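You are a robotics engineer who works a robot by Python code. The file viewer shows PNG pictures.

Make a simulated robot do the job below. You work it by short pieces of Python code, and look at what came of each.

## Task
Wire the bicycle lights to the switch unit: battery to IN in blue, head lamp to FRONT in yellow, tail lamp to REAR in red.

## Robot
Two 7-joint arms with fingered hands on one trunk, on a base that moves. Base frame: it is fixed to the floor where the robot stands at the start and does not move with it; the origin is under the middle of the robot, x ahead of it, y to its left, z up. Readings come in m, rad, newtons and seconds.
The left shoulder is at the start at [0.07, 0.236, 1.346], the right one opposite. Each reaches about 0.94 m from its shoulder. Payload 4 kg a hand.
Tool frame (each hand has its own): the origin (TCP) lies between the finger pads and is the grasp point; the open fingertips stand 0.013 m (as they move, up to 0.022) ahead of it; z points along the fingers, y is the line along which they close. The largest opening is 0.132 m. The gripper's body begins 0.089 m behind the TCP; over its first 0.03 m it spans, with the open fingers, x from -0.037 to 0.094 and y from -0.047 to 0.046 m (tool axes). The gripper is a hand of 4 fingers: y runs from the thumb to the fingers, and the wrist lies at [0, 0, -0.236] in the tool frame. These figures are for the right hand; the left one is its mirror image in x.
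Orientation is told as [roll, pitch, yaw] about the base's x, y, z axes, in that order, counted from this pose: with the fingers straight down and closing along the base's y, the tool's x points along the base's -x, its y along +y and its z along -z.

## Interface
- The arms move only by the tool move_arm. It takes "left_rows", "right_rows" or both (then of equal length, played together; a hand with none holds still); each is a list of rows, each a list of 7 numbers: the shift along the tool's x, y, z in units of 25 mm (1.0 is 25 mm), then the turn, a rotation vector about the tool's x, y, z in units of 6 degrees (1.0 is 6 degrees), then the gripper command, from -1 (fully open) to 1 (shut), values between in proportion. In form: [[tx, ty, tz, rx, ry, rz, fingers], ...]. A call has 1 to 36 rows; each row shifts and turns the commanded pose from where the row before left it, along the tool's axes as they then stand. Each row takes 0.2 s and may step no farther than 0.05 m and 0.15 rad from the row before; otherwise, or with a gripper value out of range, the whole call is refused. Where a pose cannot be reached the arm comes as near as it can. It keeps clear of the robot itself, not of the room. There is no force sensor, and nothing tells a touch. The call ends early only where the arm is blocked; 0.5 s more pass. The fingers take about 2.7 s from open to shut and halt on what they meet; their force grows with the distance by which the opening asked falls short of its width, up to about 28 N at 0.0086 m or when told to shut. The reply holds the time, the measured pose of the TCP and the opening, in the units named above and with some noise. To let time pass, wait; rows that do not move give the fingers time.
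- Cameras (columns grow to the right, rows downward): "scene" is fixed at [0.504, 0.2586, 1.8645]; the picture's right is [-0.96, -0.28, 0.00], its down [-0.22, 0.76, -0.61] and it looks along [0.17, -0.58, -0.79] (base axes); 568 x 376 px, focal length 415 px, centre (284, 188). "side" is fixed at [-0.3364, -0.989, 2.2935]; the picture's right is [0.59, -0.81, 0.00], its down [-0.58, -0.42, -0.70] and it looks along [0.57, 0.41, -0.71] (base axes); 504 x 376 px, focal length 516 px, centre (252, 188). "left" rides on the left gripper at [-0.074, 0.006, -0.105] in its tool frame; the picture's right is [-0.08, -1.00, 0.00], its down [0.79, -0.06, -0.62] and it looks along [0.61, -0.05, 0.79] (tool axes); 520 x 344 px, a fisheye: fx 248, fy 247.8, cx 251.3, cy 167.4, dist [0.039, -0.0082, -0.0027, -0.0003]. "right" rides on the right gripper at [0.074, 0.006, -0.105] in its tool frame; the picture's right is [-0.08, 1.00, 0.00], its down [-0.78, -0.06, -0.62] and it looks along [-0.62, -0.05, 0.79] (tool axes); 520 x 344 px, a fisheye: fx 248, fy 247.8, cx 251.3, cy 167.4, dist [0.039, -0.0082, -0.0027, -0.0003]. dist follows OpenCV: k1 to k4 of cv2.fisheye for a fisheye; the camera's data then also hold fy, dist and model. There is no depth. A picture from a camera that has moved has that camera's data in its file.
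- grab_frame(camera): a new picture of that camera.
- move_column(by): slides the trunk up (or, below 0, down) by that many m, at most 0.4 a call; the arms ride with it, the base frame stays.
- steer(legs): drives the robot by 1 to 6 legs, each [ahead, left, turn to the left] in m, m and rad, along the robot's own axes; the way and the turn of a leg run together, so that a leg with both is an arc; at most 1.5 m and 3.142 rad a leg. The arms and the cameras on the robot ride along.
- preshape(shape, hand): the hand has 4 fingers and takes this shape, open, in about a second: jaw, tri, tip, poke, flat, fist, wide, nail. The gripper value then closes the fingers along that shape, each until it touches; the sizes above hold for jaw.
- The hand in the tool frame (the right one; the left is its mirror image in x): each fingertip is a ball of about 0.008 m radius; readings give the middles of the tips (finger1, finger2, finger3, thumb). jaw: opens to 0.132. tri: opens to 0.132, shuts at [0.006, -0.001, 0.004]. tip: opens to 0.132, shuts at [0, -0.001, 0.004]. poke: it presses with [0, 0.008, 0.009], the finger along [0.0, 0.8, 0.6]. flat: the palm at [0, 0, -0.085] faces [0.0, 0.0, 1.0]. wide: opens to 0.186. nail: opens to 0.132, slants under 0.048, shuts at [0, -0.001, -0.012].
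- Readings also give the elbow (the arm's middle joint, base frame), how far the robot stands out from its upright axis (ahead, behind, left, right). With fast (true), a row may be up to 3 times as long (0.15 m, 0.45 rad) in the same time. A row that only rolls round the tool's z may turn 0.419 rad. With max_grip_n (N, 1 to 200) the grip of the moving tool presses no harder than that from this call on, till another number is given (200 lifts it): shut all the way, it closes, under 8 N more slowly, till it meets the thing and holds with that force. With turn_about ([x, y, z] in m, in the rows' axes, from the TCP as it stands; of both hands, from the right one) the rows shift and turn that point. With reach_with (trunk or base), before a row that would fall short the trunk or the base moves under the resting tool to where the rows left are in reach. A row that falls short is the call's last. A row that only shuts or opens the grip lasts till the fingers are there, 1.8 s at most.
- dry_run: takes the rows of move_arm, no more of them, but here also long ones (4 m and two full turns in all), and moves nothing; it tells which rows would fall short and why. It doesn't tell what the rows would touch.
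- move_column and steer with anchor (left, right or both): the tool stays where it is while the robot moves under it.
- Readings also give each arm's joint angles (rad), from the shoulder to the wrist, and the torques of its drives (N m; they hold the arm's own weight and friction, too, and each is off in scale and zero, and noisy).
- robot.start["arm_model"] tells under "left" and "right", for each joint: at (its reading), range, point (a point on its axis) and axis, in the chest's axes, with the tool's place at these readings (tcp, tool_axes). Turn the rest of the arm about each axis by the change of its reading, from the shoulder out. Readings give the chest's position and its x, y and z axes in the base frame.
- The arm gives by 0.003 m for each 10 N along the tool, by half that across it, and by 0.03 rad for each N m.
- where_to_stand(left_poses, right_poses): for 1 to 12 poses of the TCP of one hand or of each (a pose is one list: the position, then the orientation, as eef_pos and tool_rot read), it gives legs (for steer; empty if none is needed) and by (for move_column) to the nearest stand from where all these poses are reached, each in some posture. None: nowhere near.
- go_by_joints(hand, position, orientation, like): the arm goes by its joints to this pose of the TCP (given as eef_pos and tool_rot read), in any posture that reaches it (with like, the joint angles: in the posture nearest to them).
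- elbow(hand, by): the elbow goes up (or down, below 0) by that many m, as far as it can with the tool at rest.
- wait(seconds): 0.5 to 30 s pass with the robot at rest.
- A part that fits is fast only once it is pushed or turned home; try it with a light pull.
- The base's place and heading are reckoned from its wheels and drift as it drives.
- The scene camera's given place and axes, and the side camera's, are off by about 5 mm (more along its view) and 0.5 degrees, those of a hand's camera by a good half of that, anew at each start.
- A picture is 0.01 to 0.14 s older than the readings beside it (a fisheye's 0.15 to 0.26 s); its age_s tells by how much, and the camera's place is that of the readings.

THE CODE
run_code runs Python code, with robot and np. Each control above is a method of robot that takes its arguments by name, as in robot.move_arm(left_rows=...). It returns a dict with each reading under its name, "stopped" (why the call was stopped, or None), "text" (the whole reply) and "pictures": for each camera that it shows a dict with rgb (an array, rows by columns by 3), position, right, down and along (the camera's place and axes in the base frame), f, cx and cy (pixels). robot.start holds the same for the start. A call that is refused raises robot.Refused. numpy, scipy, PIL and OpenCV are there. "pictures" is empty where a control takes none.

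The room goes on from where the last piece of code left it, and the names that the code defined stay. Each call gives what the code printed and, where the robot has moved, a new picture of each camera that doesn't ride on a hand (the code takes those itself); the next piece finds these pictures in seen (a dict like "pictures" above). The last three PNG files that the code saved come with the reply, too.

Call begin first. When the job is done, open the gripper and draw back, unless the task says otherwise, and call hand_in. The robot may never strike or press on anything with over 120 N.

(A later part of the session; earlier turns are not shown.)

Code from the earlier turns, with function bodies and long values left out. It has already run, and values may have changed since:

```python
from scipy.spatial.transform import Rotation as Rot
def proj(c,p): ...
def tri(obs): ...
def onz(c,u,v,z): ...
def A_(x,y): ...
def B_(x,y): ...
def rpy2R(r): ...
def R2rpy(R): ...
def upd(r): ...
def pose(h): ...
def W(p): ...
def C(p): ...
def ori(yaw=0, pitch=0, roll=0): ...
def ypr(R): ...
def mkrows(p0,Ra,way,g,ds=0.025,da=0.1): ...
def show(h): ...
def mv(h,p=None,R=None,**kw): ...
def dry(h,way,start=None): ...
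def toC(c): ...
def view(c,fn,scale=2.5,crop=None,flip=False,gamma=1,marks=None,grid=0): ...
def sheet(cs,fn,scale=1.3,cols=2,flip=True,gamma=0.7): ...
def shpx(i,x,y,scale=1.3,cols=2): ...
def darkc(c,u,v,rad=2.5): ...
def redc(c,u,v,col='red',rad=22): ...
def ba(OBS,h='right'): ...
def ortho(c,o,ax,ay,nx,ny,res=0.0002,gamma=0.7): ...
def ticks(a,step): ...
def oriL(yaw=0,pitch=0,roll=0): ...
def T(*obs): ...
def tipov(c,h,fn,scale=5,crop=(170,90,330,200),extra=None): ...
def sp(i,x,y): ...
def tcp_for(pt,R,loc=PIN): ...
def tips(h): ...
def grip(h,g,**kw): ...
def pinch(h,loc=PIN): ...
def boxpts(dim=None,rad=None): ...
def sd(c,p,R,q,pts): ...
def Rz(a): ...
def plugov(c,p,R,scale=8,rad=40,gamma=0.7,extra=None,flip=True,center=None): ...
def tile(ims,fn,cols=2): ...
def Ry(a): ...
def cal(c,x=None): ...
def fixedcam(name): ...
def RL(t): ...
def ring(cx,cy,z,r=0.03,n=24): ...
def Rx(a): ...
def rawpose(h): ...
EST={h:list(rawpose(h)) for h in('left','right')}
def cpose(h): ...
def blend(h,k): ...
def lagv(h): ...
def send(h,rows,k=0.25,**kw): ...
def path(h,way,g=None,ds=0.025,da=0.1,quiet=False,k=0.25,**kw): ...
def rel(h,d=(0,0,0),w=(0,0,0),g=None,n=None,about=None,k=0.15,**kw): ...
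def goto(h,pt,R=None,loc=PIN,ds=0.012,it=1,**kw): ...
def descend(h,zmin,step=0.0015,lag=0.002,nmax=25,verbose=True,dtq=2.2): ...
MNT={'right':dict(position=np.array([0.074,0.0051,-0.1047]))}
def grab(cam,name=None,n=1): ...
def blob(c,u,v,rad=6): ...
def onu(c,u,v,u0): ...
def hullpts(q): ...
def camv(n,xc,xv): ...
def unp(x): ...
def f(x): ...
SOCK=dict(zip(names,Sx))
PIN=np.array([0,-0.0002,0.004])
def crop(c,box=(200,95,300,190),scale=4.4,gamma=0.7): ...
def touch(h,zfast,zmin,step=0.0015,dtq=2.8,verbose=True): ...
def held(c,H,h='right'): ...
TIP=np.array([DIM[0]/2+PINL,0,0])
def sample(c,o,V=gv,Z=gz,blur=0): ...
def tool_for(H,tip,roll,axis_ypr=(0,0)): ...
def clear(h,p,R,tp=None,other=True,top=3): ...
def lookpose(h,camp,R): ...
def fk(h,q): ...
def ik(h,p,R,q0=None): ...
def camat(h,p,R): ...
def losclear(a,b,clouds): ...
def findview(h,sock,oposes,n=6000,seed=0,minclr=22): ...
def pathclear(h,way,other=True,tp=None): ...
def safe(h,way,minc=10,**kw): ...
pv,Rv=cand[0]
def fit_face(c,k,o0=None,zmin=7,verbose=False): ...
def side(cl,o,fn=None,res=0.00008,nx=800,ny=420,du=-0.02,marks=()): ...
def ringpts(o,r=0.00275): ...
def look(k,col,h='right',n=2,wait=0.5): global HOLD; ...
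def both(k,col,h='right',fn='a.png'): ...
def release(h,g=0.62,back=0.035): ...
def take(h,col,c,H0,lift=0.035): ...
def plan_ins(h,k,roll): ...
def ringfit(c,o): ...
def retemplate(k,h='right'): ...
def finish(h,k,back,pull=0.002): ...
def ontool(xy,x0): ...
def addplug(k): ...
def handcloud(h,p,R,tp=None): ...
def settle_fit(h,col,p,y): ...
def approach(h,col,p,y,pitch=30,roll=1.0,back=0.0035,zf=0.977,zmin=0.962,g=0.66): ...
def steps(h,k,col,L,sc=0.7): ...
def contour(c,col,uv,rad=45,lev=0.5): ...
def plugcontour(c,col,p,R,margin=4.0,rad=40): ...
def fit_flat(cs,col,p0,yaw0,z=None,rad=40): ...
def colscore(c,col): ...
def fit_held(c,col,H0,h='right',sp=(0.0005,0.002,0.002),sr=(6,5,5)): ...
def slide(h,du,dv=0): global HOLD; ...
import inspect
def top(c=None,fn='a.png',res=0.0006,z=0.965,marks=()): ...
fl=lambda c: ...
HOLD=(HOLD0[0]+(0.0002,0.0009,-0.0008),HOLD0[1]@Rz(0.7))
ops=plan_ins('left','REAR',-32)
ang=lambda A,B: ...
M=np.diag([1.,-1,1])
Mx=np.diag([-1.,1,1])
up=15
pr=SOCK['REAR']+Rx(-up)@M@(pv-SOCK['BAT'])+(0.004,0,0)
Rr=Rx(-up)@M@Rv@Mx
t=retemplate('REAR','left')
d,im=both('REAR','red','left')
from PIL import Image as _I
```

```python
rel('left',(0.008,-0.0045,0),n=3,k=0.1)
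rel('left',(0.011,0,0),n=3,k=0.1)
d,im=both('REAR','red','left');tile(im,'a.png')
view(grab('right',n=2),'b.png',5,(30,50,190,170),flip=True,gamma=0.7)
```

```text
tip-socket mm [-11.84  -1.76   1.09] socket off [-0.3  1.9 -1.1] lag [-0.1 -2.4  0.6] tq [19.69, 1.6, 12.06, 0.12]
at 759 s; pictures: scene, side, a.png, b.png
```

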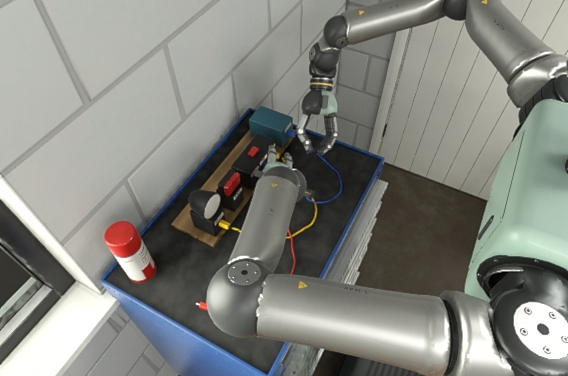

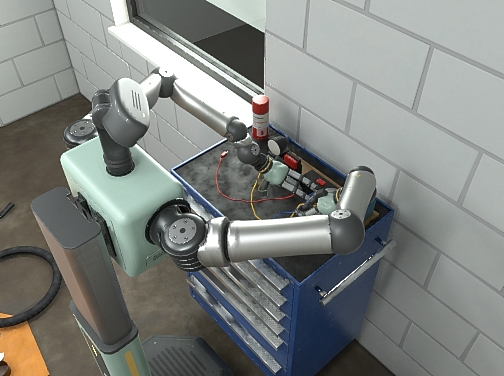

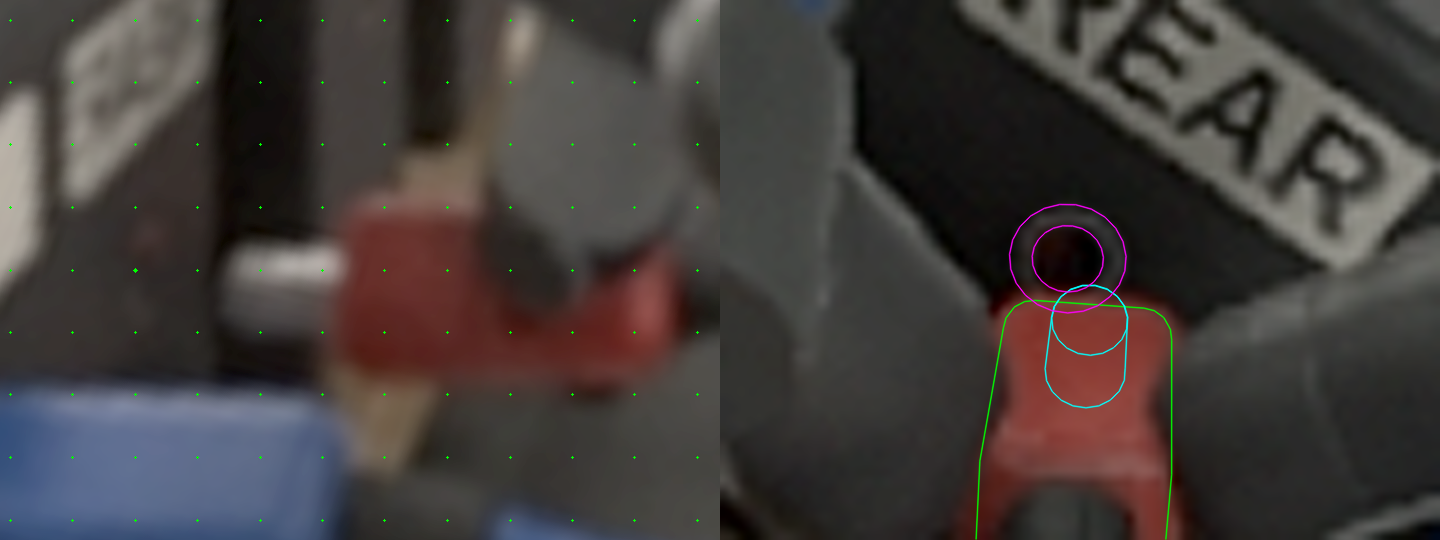

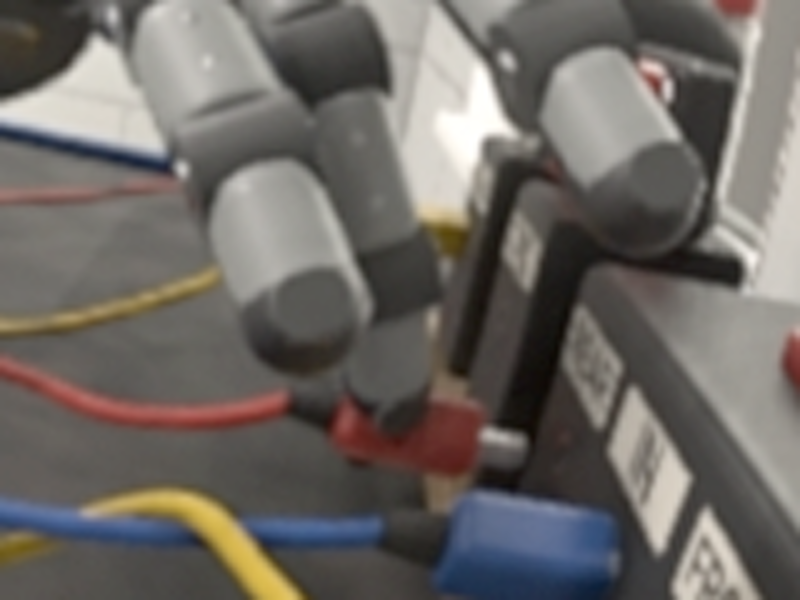

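```python
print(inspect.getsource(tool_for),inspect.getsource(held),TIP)
slide('left',0.0053)
pp,RR=cpose('left');Rp=RR@HOLD[1];tip=pp+RR@(HOLD[0]+HOLD[1]@TIP)
ax=Rp[:,0];print('axis',ax)
Rn=Rot.from_rotvec(np.radians(-3)*np.array([0,1,0])).as_matrix()@Rp;print(Rn[:,0])
HOLD=(RR.T@(tip-Rn@TIP-pp),RR.T@Rn)
d,im=both('REAR','red','left');tile(im,'a.png')
```

```text
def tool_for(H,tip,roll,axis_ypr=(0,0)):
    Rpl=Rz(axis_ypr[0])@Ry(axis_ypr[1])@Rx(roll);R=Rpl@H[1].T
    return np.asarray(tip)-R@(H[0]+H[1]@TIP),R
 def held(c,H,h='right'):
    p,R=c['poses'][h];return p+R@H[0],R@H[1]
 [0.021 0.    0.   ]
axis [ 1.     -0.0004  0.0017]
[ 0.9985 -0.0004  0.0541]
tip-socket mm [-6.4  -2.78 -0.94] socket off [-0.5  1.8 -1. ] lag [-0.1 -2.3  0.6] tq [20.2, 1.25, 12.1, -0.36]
at 759 s; pictures: scene, side, a.png
```

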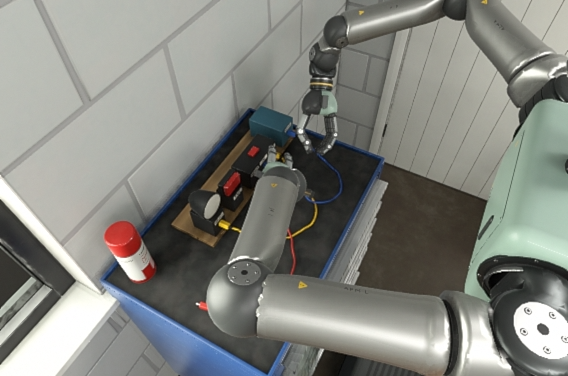

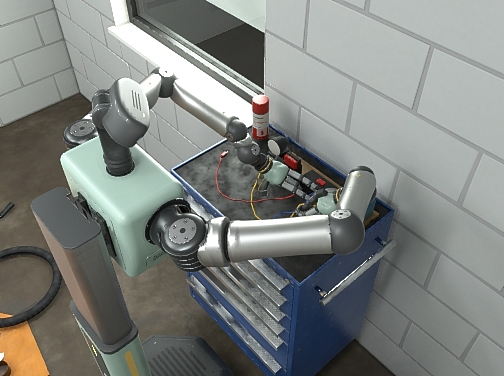

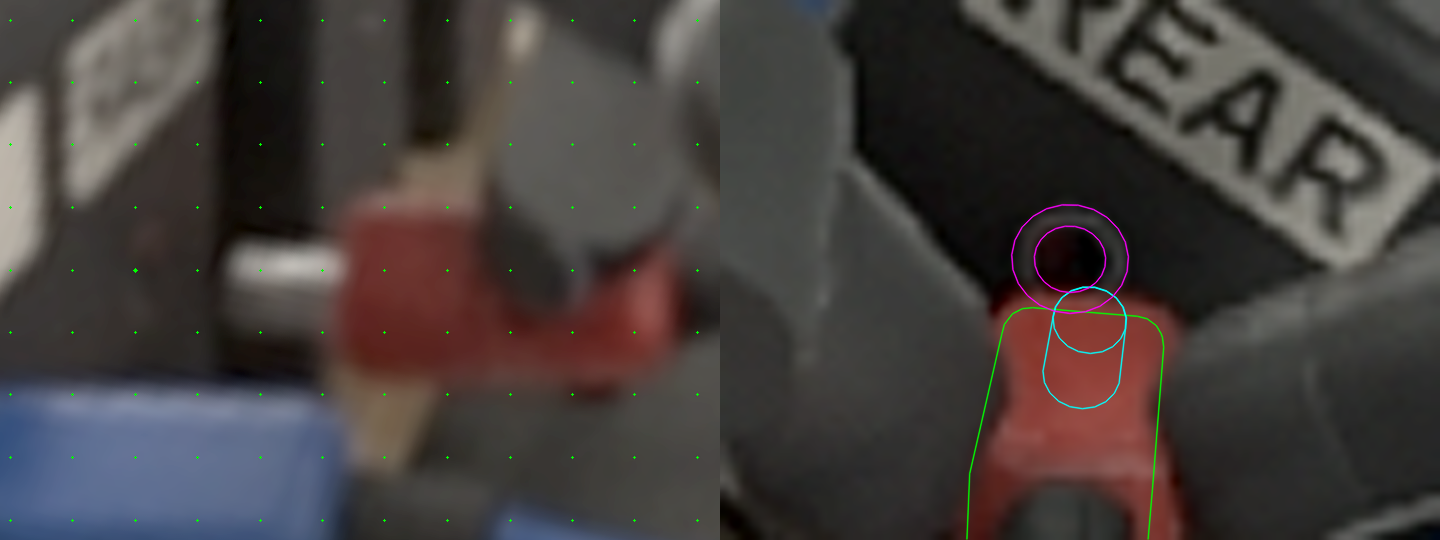

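```python
pp,RR=cpose('left');HOLD=(HOLD[0]+RR.T@np.array((0,0.0003,0.0005)),HOLD[1])
tip=pp+RR@(HOLD[0]+HOLD[1]@TIP)
P1,R1=tool_for(HOLD,tip+(0.002,0.0024,0.0007),-32)
print(clear('left',P1+(0.012,0,0),R1))
path('left',[(P1,R1)],ds=0.002,da=0.02,k=0,quiet=True)
d,im=both('REAR','red','left');tile(im,'a.png')
```

```text
{'switch': 11.8, 'button': 18.0, 'plugIN': 22.2}
tip-socket mm [-5.15 -0.96 -0.56] socket off [ 0.3  2.6 -0.2] lag [ 0.9 -2.3 -1.2] tq [20.37, 1.42, 12.18, -0.26]
at 761 s; pictures: scene, side, a.png
```

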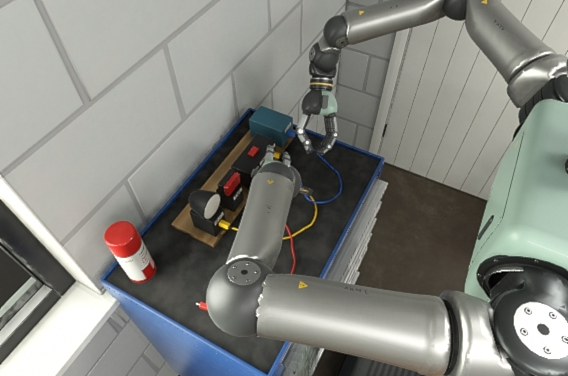

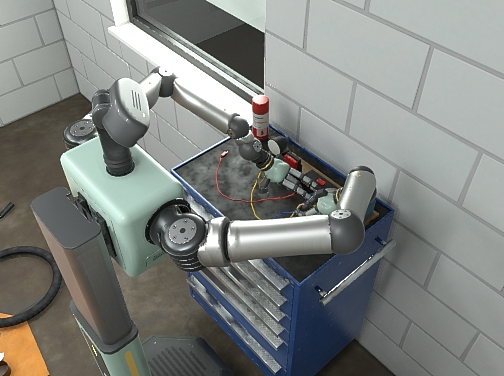

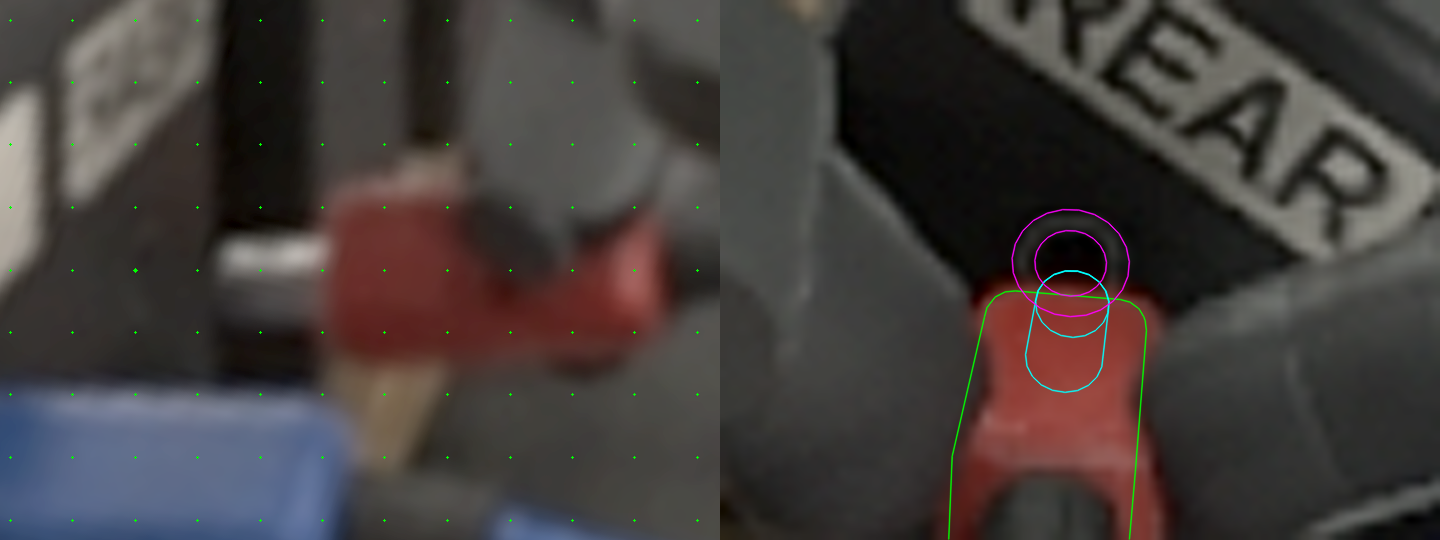

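```python
steps('left','REAR','red',[(2,0.9,0.9),(2,0,0)],sc=0.9)
```

```text
tip-socket mm [-3.6   1.3   0.94] socket off [ 0.7  1.3 -0.8] lag [ 1.4 -1.5 -0.1] tq [20.02, 1.04, 12.22, 0.24]
tip-socket mm [-1.76  1.57  0.92] socket off [ 0.9  1.  -0.8] lag [-1.4 -0.6 -0.7] tq [20.4, 1.33, 12.03, 0.02]
at 763 s; pictures: scene, side, a.png
```

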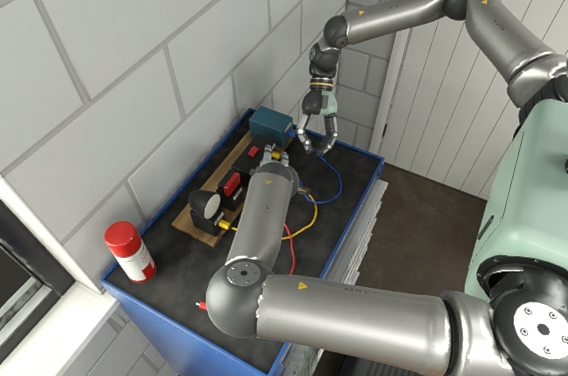

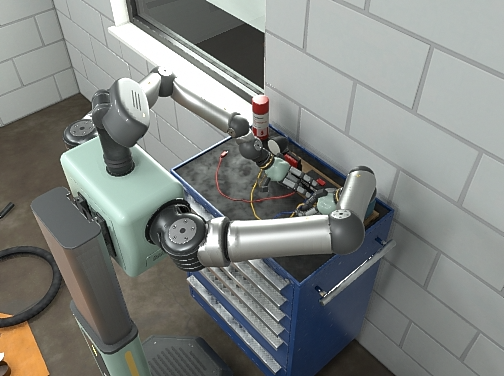

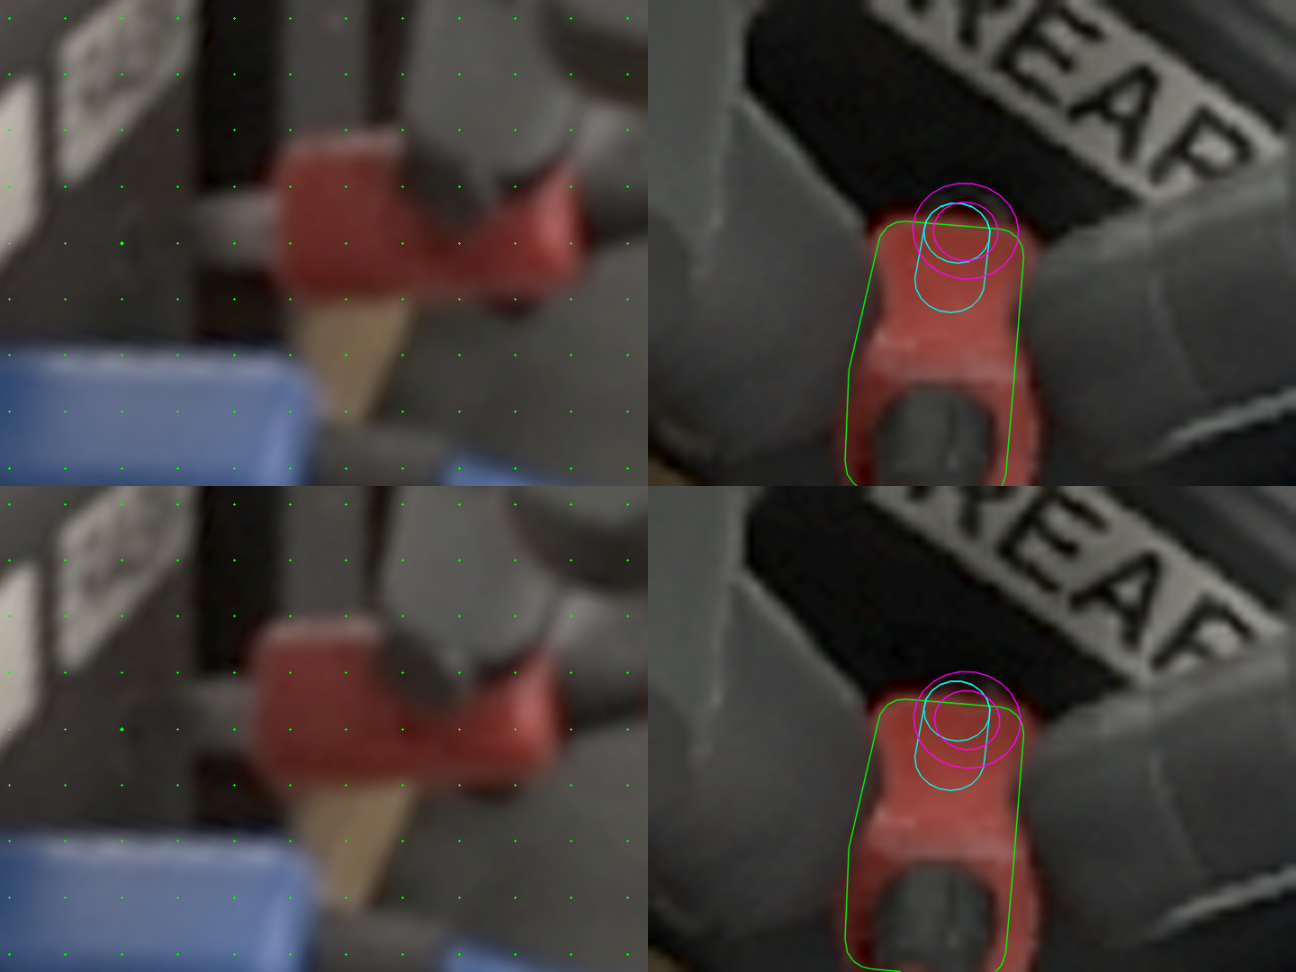

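```python
steps('left','REAR','red',[(0,-0.9,-0.3)],sc=1)
```

```text
tip-socket mm [-0.63  0.15 -0.34] socket off [-0.2  1.5  0.2] lag [ 0.7 -1.1 -2.6] tq [20.47, 1.4, 12.01, 0.24]
at 764 s; pictures: scene, side, a.png
```

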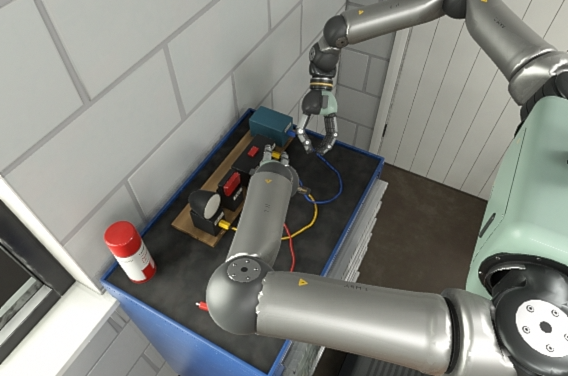

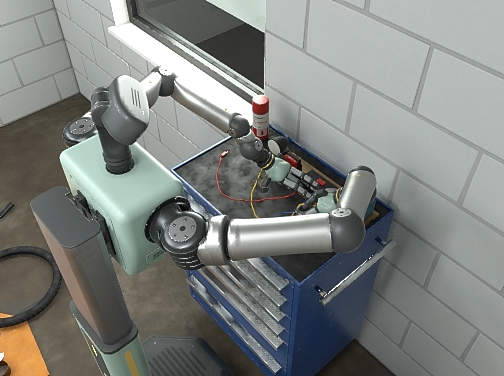

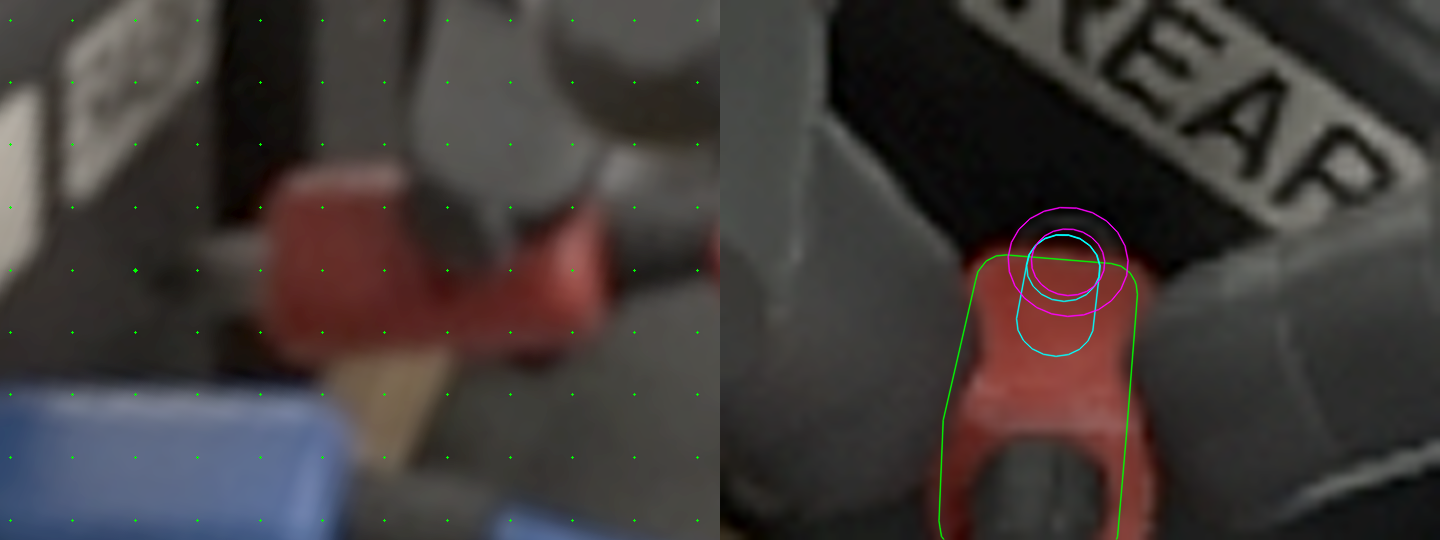

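```python
steps('left','REAR','red',[(2.5,0,0.4),(3,0,0),(3,0,0)])
```

```text
tip-socket mm [1.04 0.4  0.47] socket off [ 0.6  1.3 -0.2] lag [ 0.6 -0.6 -0.6] tq [20.61, 1.08, 12.33, -0.96]
tip-socket mm [2.5  0.46 0.58] socket off [ 2.1  1.2 -0.3] lag [ 0.1 -0.3 -0.8] tq [21.09, 1.71, 12.65, -1.6]
tip-socket mm [3.48 0.39 0.39] socket off [ 4.2  1.3 -0.1] lag [-3.6 -0.6 -1.1] tq [21.59, 1.5, 12.97, -3.52]
at 768 s; pictures: scene, side, a.png
```

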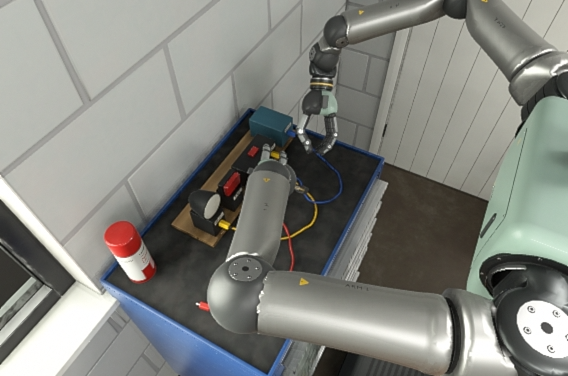

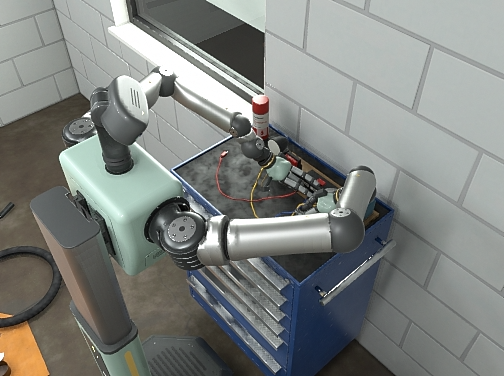

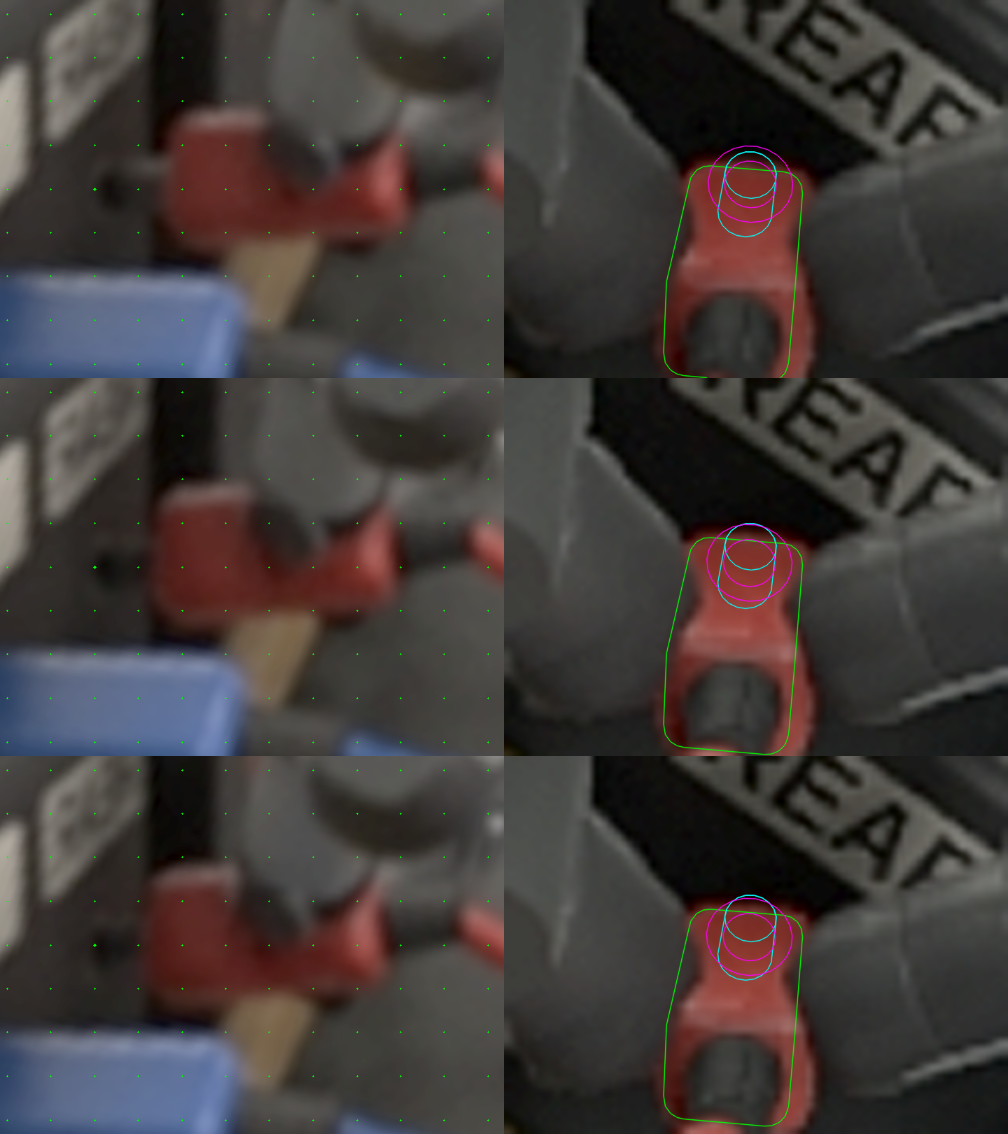

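```python
steps('left','REAR','red',[(1,-0.4,-1.5),(2.5,0,-0.3),(2.5,0,0)])
```

```text
tip-socket mm [ 4.1   0.02 -0.43] socket off [ 4.5  1.3 -0.8] lag [-3.7 -0.5 -0.7] tq [21.28, 1.58, 12.31, -3.55]
tip-socket mm [ 4.74  0.28 -0.52] socket off [ 6.4  1.  -1. ] lag [-2.9  0.9 -0.7] tq [22.23, 2.46, 12.31, -5.87]
tip-socket mm [ 5.69  0.52 -0.51] socket off [ 7.9  0.8 -1. ] lag [-6.8 -0.3 -0.7] tq [22.92, 3.23, 12.88, -7.76]
at 772 s; pictures: scene, side, a.png
```

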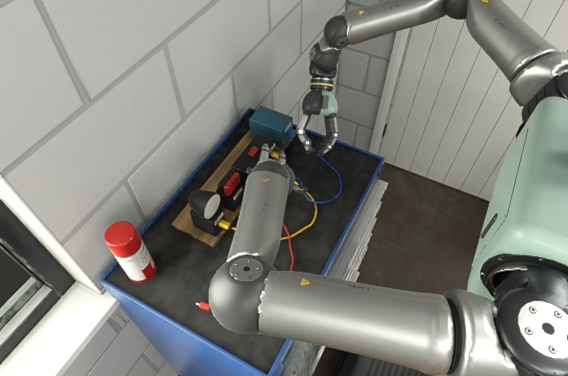

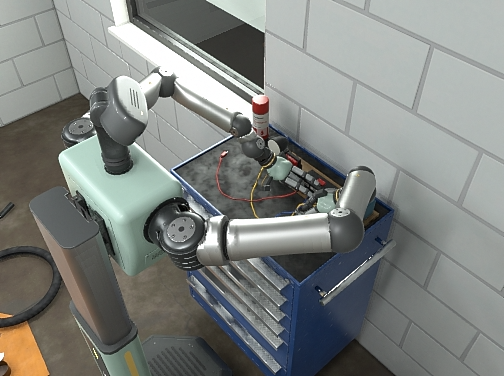

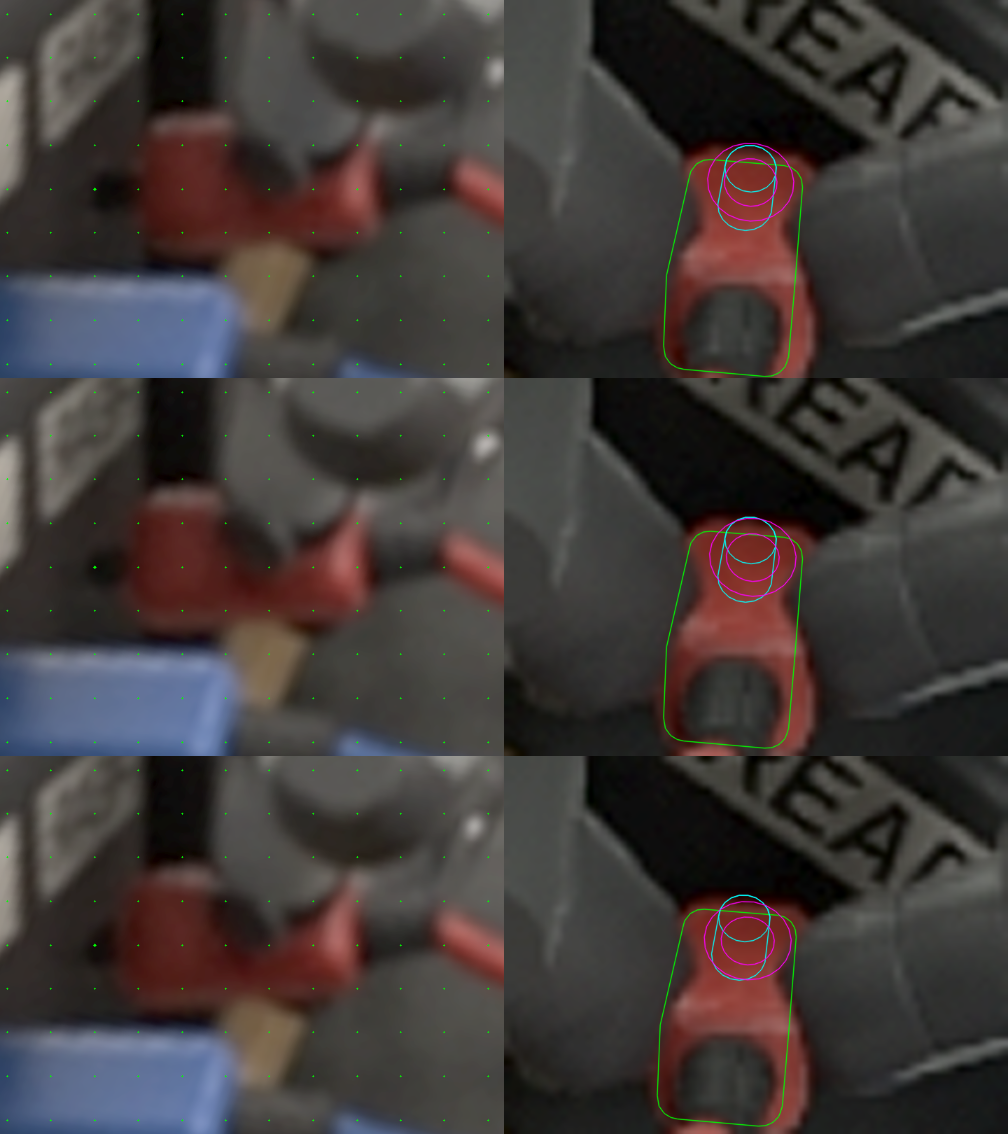

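```python
steps('left','REAR','red',[(1.5,0,-0.3),(1.5,0,0)],sc=0.9)
```

```text
tip-socket mm [ 8.88  0.26 -0.65] socket off [ 6.2  1.  -1.2] lag [-3.5 -0.1 -0.5] tq [22.08, 2.68, 13.22, -5.93]
tip-socket mm [ 9.3   0.18 -0.69] socket off [ 7.3  1.1 -1.2] lag [-4.7 -0.1 -0.4] tq [23.68, 3.28, 13.41, -6.85]
at 774 s; pictures: scene, side, a.png
```

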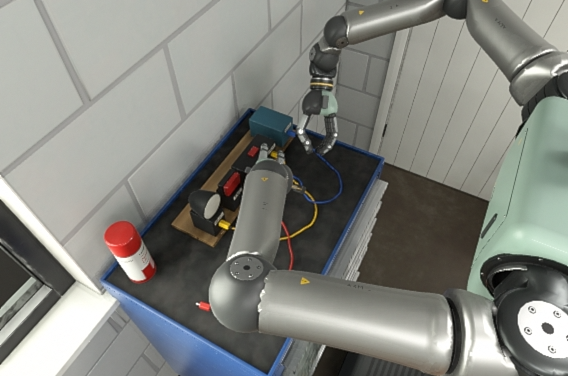

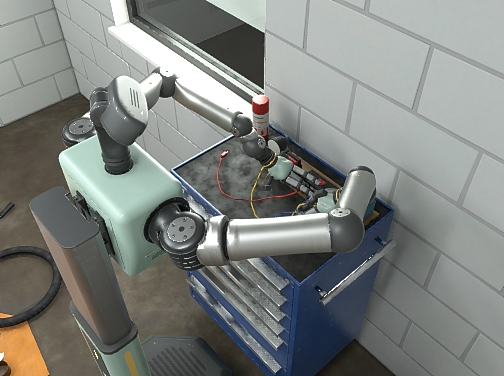

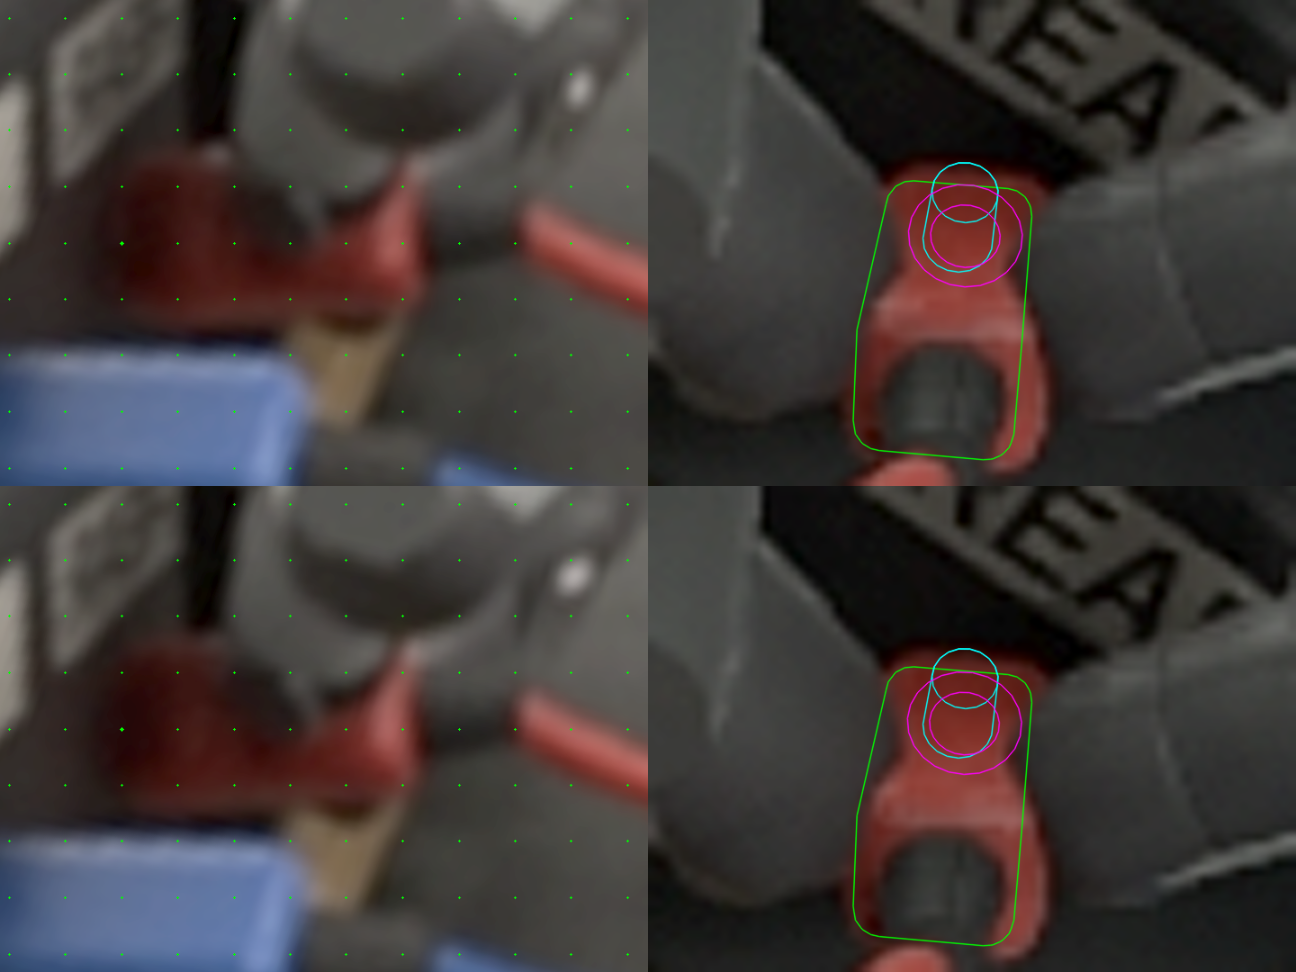

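```python
finish('left','REAR',0.008)
addplug('REAR')
```

```text
neutral [ 1.8 -2.2 -0.7] [19.49, 0.0, 11.99, 2.14]
pull [ 3.7 -2.1 -0.6] [19.23, 0.12, 11.86, 3.04]
at 782 s; pictures: scene, side, a.png, b.png
```

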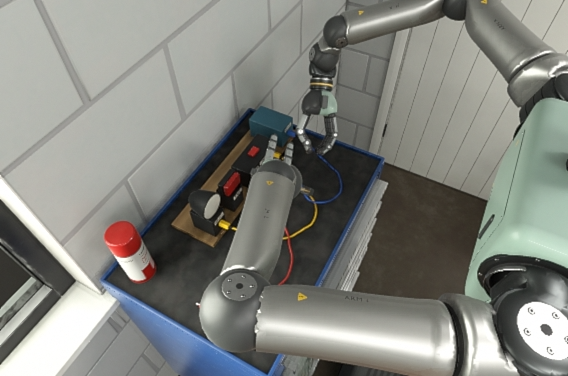

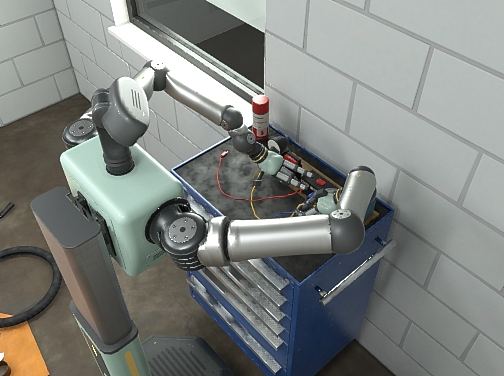

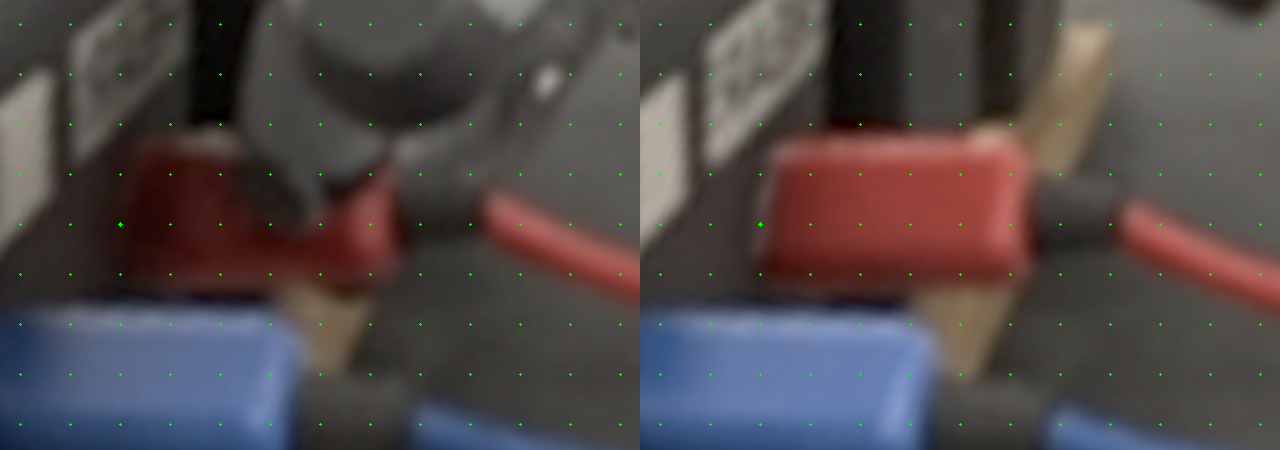

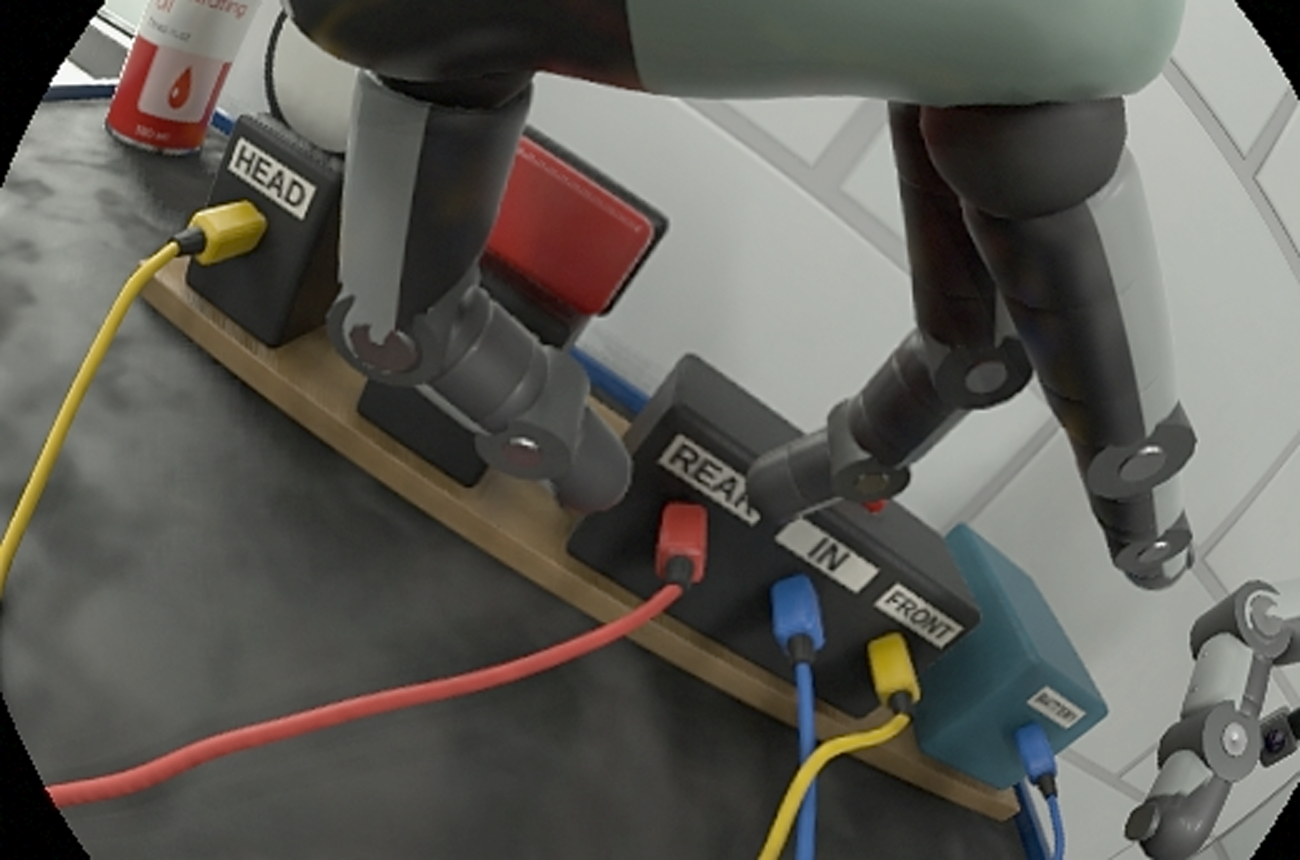

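```python
Pn,Rn=cpose('left')
R=oriL(0,30,-1)
ok=safe('left',[(Pn+(-0.035,0.02,0.04),Rn),(np.array((0.71,0.0,1.09)),oriL(0,30,-10)),(tcp_for(np.array((0.735,0.13,1.035)),R,PIN),R)],minc=10,ds=0.015)
c=grab('left',n=2);view(c,'a.png',2,flip=True,gamma=0.7)
p,y,e=fit_flat([c],'red',np.array((0.765,0.135,0.968)),5,z=0.968);print(p,y,e)
top(fn='b.png')
```

```text
{'plugREAR': 31.1, 'hand': 31.4, 'cabREAR': 32.4, 'taillens': 39.0} every row is in reach
left p [0.7328 0.1295 1.0386] ypr [180. -30.   1.] gap 0.0268 q [1.885, 1.031, -2.075, 2.157, -1.009, -0.442, 1.016] elb [0.448 0.377 1.397]
   err mm [-0.2 -0.4  0.2] lag [-0.7 -1.3  0.5]
[0.7606 0.132  0.968 ] 11.568831715155577 0.17046799756947806
at 789 s; pictures: scene, side, a.png, b.png
```

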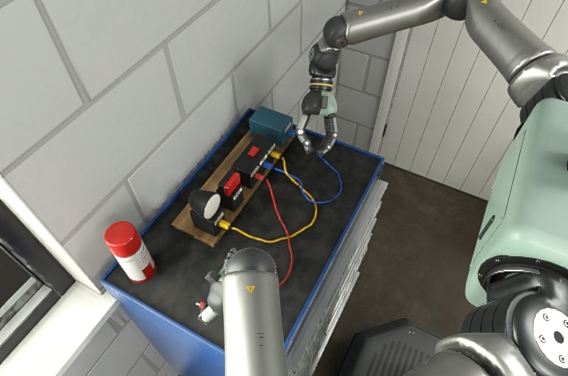

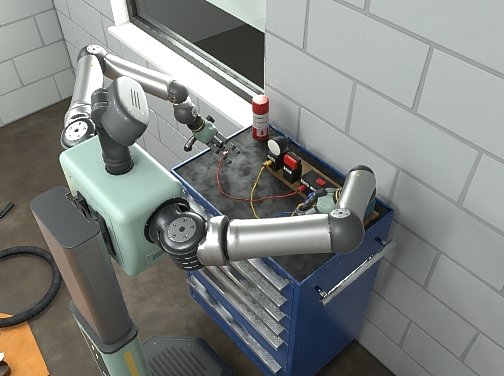

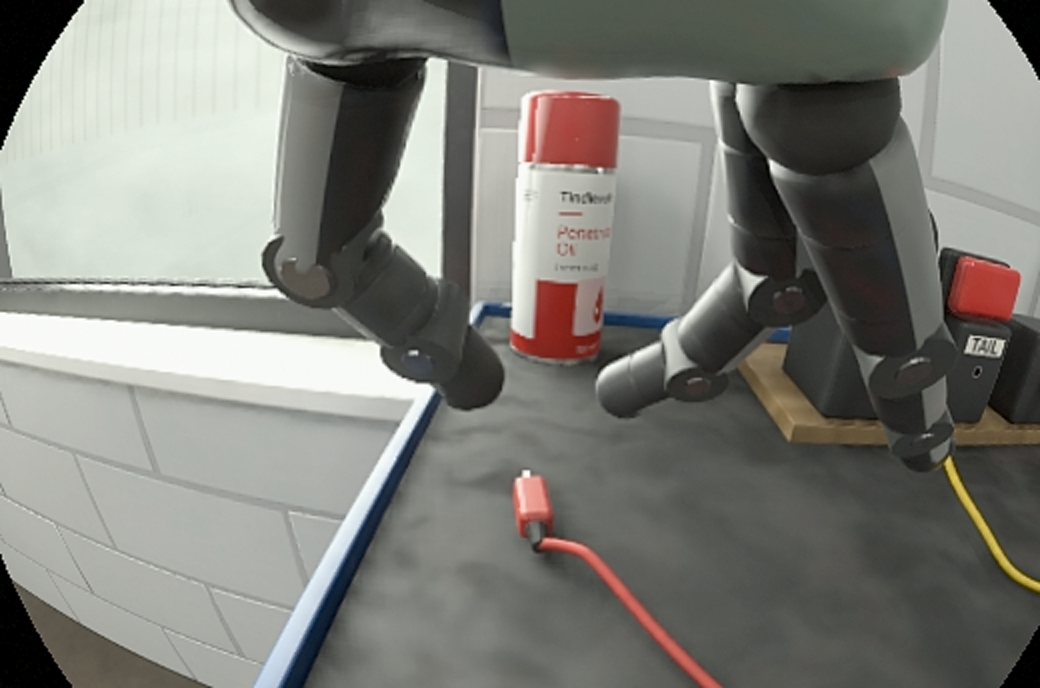

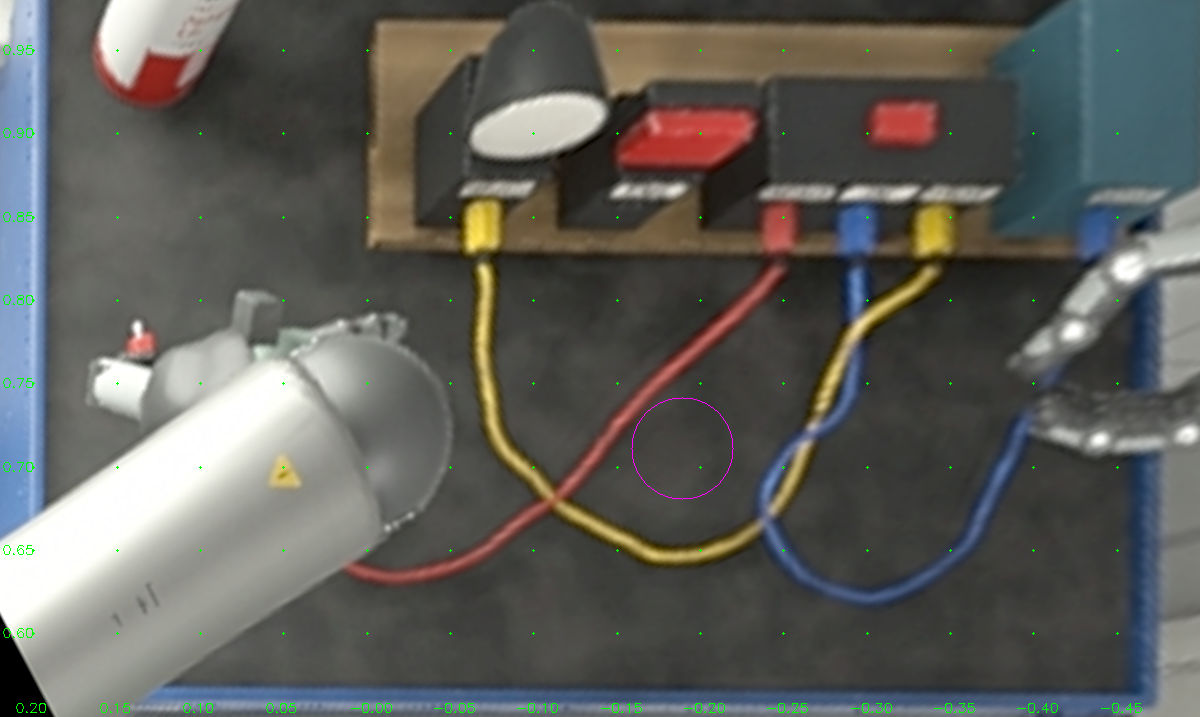

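```python
c,HOLD0,p,y,d=approach('left','red',p,y,back=0.0045,zmin=0.9712)
tile([plugov(c,*held(c,HOLD0,'left'),scale=7,rad=45)],'b.png',1);print(tips('left'))
```

```text
fit [0.7575 0.1326 0.968 ] 12.3 0.16
fit [0.7583 0.1321 0.968 ] 11.9 0.22
z 0.9756 lag -0.8 dq 1.2 | z 0.9741 lag 1.7 dq -0.0 | z 0.9726 lag 1.6 dq 0.1 | z 0.9711 lag 1.0 dq 0.1
plug-pinch in plug axes mm [ 4.3 -0.5 -4.8] yaw 12.7 [-168.   -30.1    1.1] lag [-0.1  0.2  1.3] 0.23
[[0.7468 0.0246 0.9752]
 [0.7579 0.112  0.9709]
 [0.786  0.0315 0.998 ]
 [0.7493 0.1509 0.9707]]
at 797 s; pictures: scene, side, b.png
```

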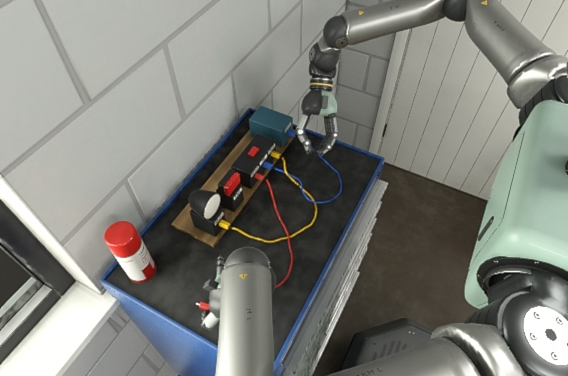

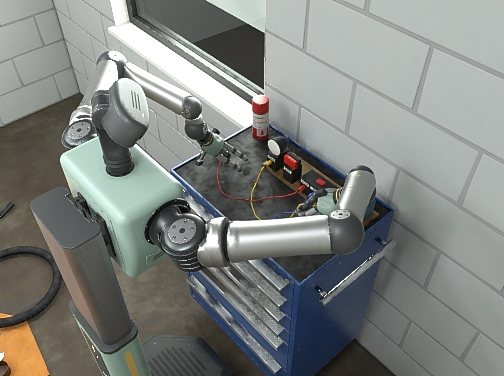

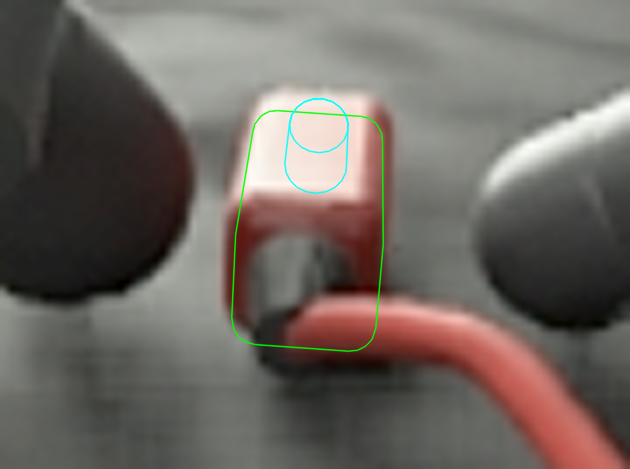

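```python
rel('left',(0,0,0.004),n=2,k=0);rel('left',Rz(12)@(0.002,0,0),k=0)
touch('left',0.9745,0.9705,step=0.001)
c,HOLD0,p,y,d=settle_fit('left','red',p,y)
Href=(np.array([0.0005,-0.0006,0.0099]),HOLD0[1])
tile([plugov(c,*held(c,HOLD0,'left'),scale=7,rad=45),plugov(c,*held(c,Href,'left'),scale=7,rad=45)],'b.png',2);print(tips('left'),HOLD0[0])
```

```text
z 0.9735 lag -0.5 dq 0.7 | z 0.9725 lag 0.3 dq -1.0 | z 0.9715 lag 1.2 dq -1.0 | z 0.9705 lag 1.9 dq -1.4
plug-pinch in plug axes mm [ 0.5 -0.4 -4.8] yaw 14.1 [-168.1  -30.1    1.1] lag [-0.2  0.7  2.3] 0.39
[[0.7488 0.025  0.9746]
 [0.7599 0.1124 0.9703]
 [0.788  0.0319 0.9975]
 [0.7519 0.1506 0.9702]] [-0.0019 -0.0005  0.0084]
at 801 s; pictures: scene, side, b.png
```

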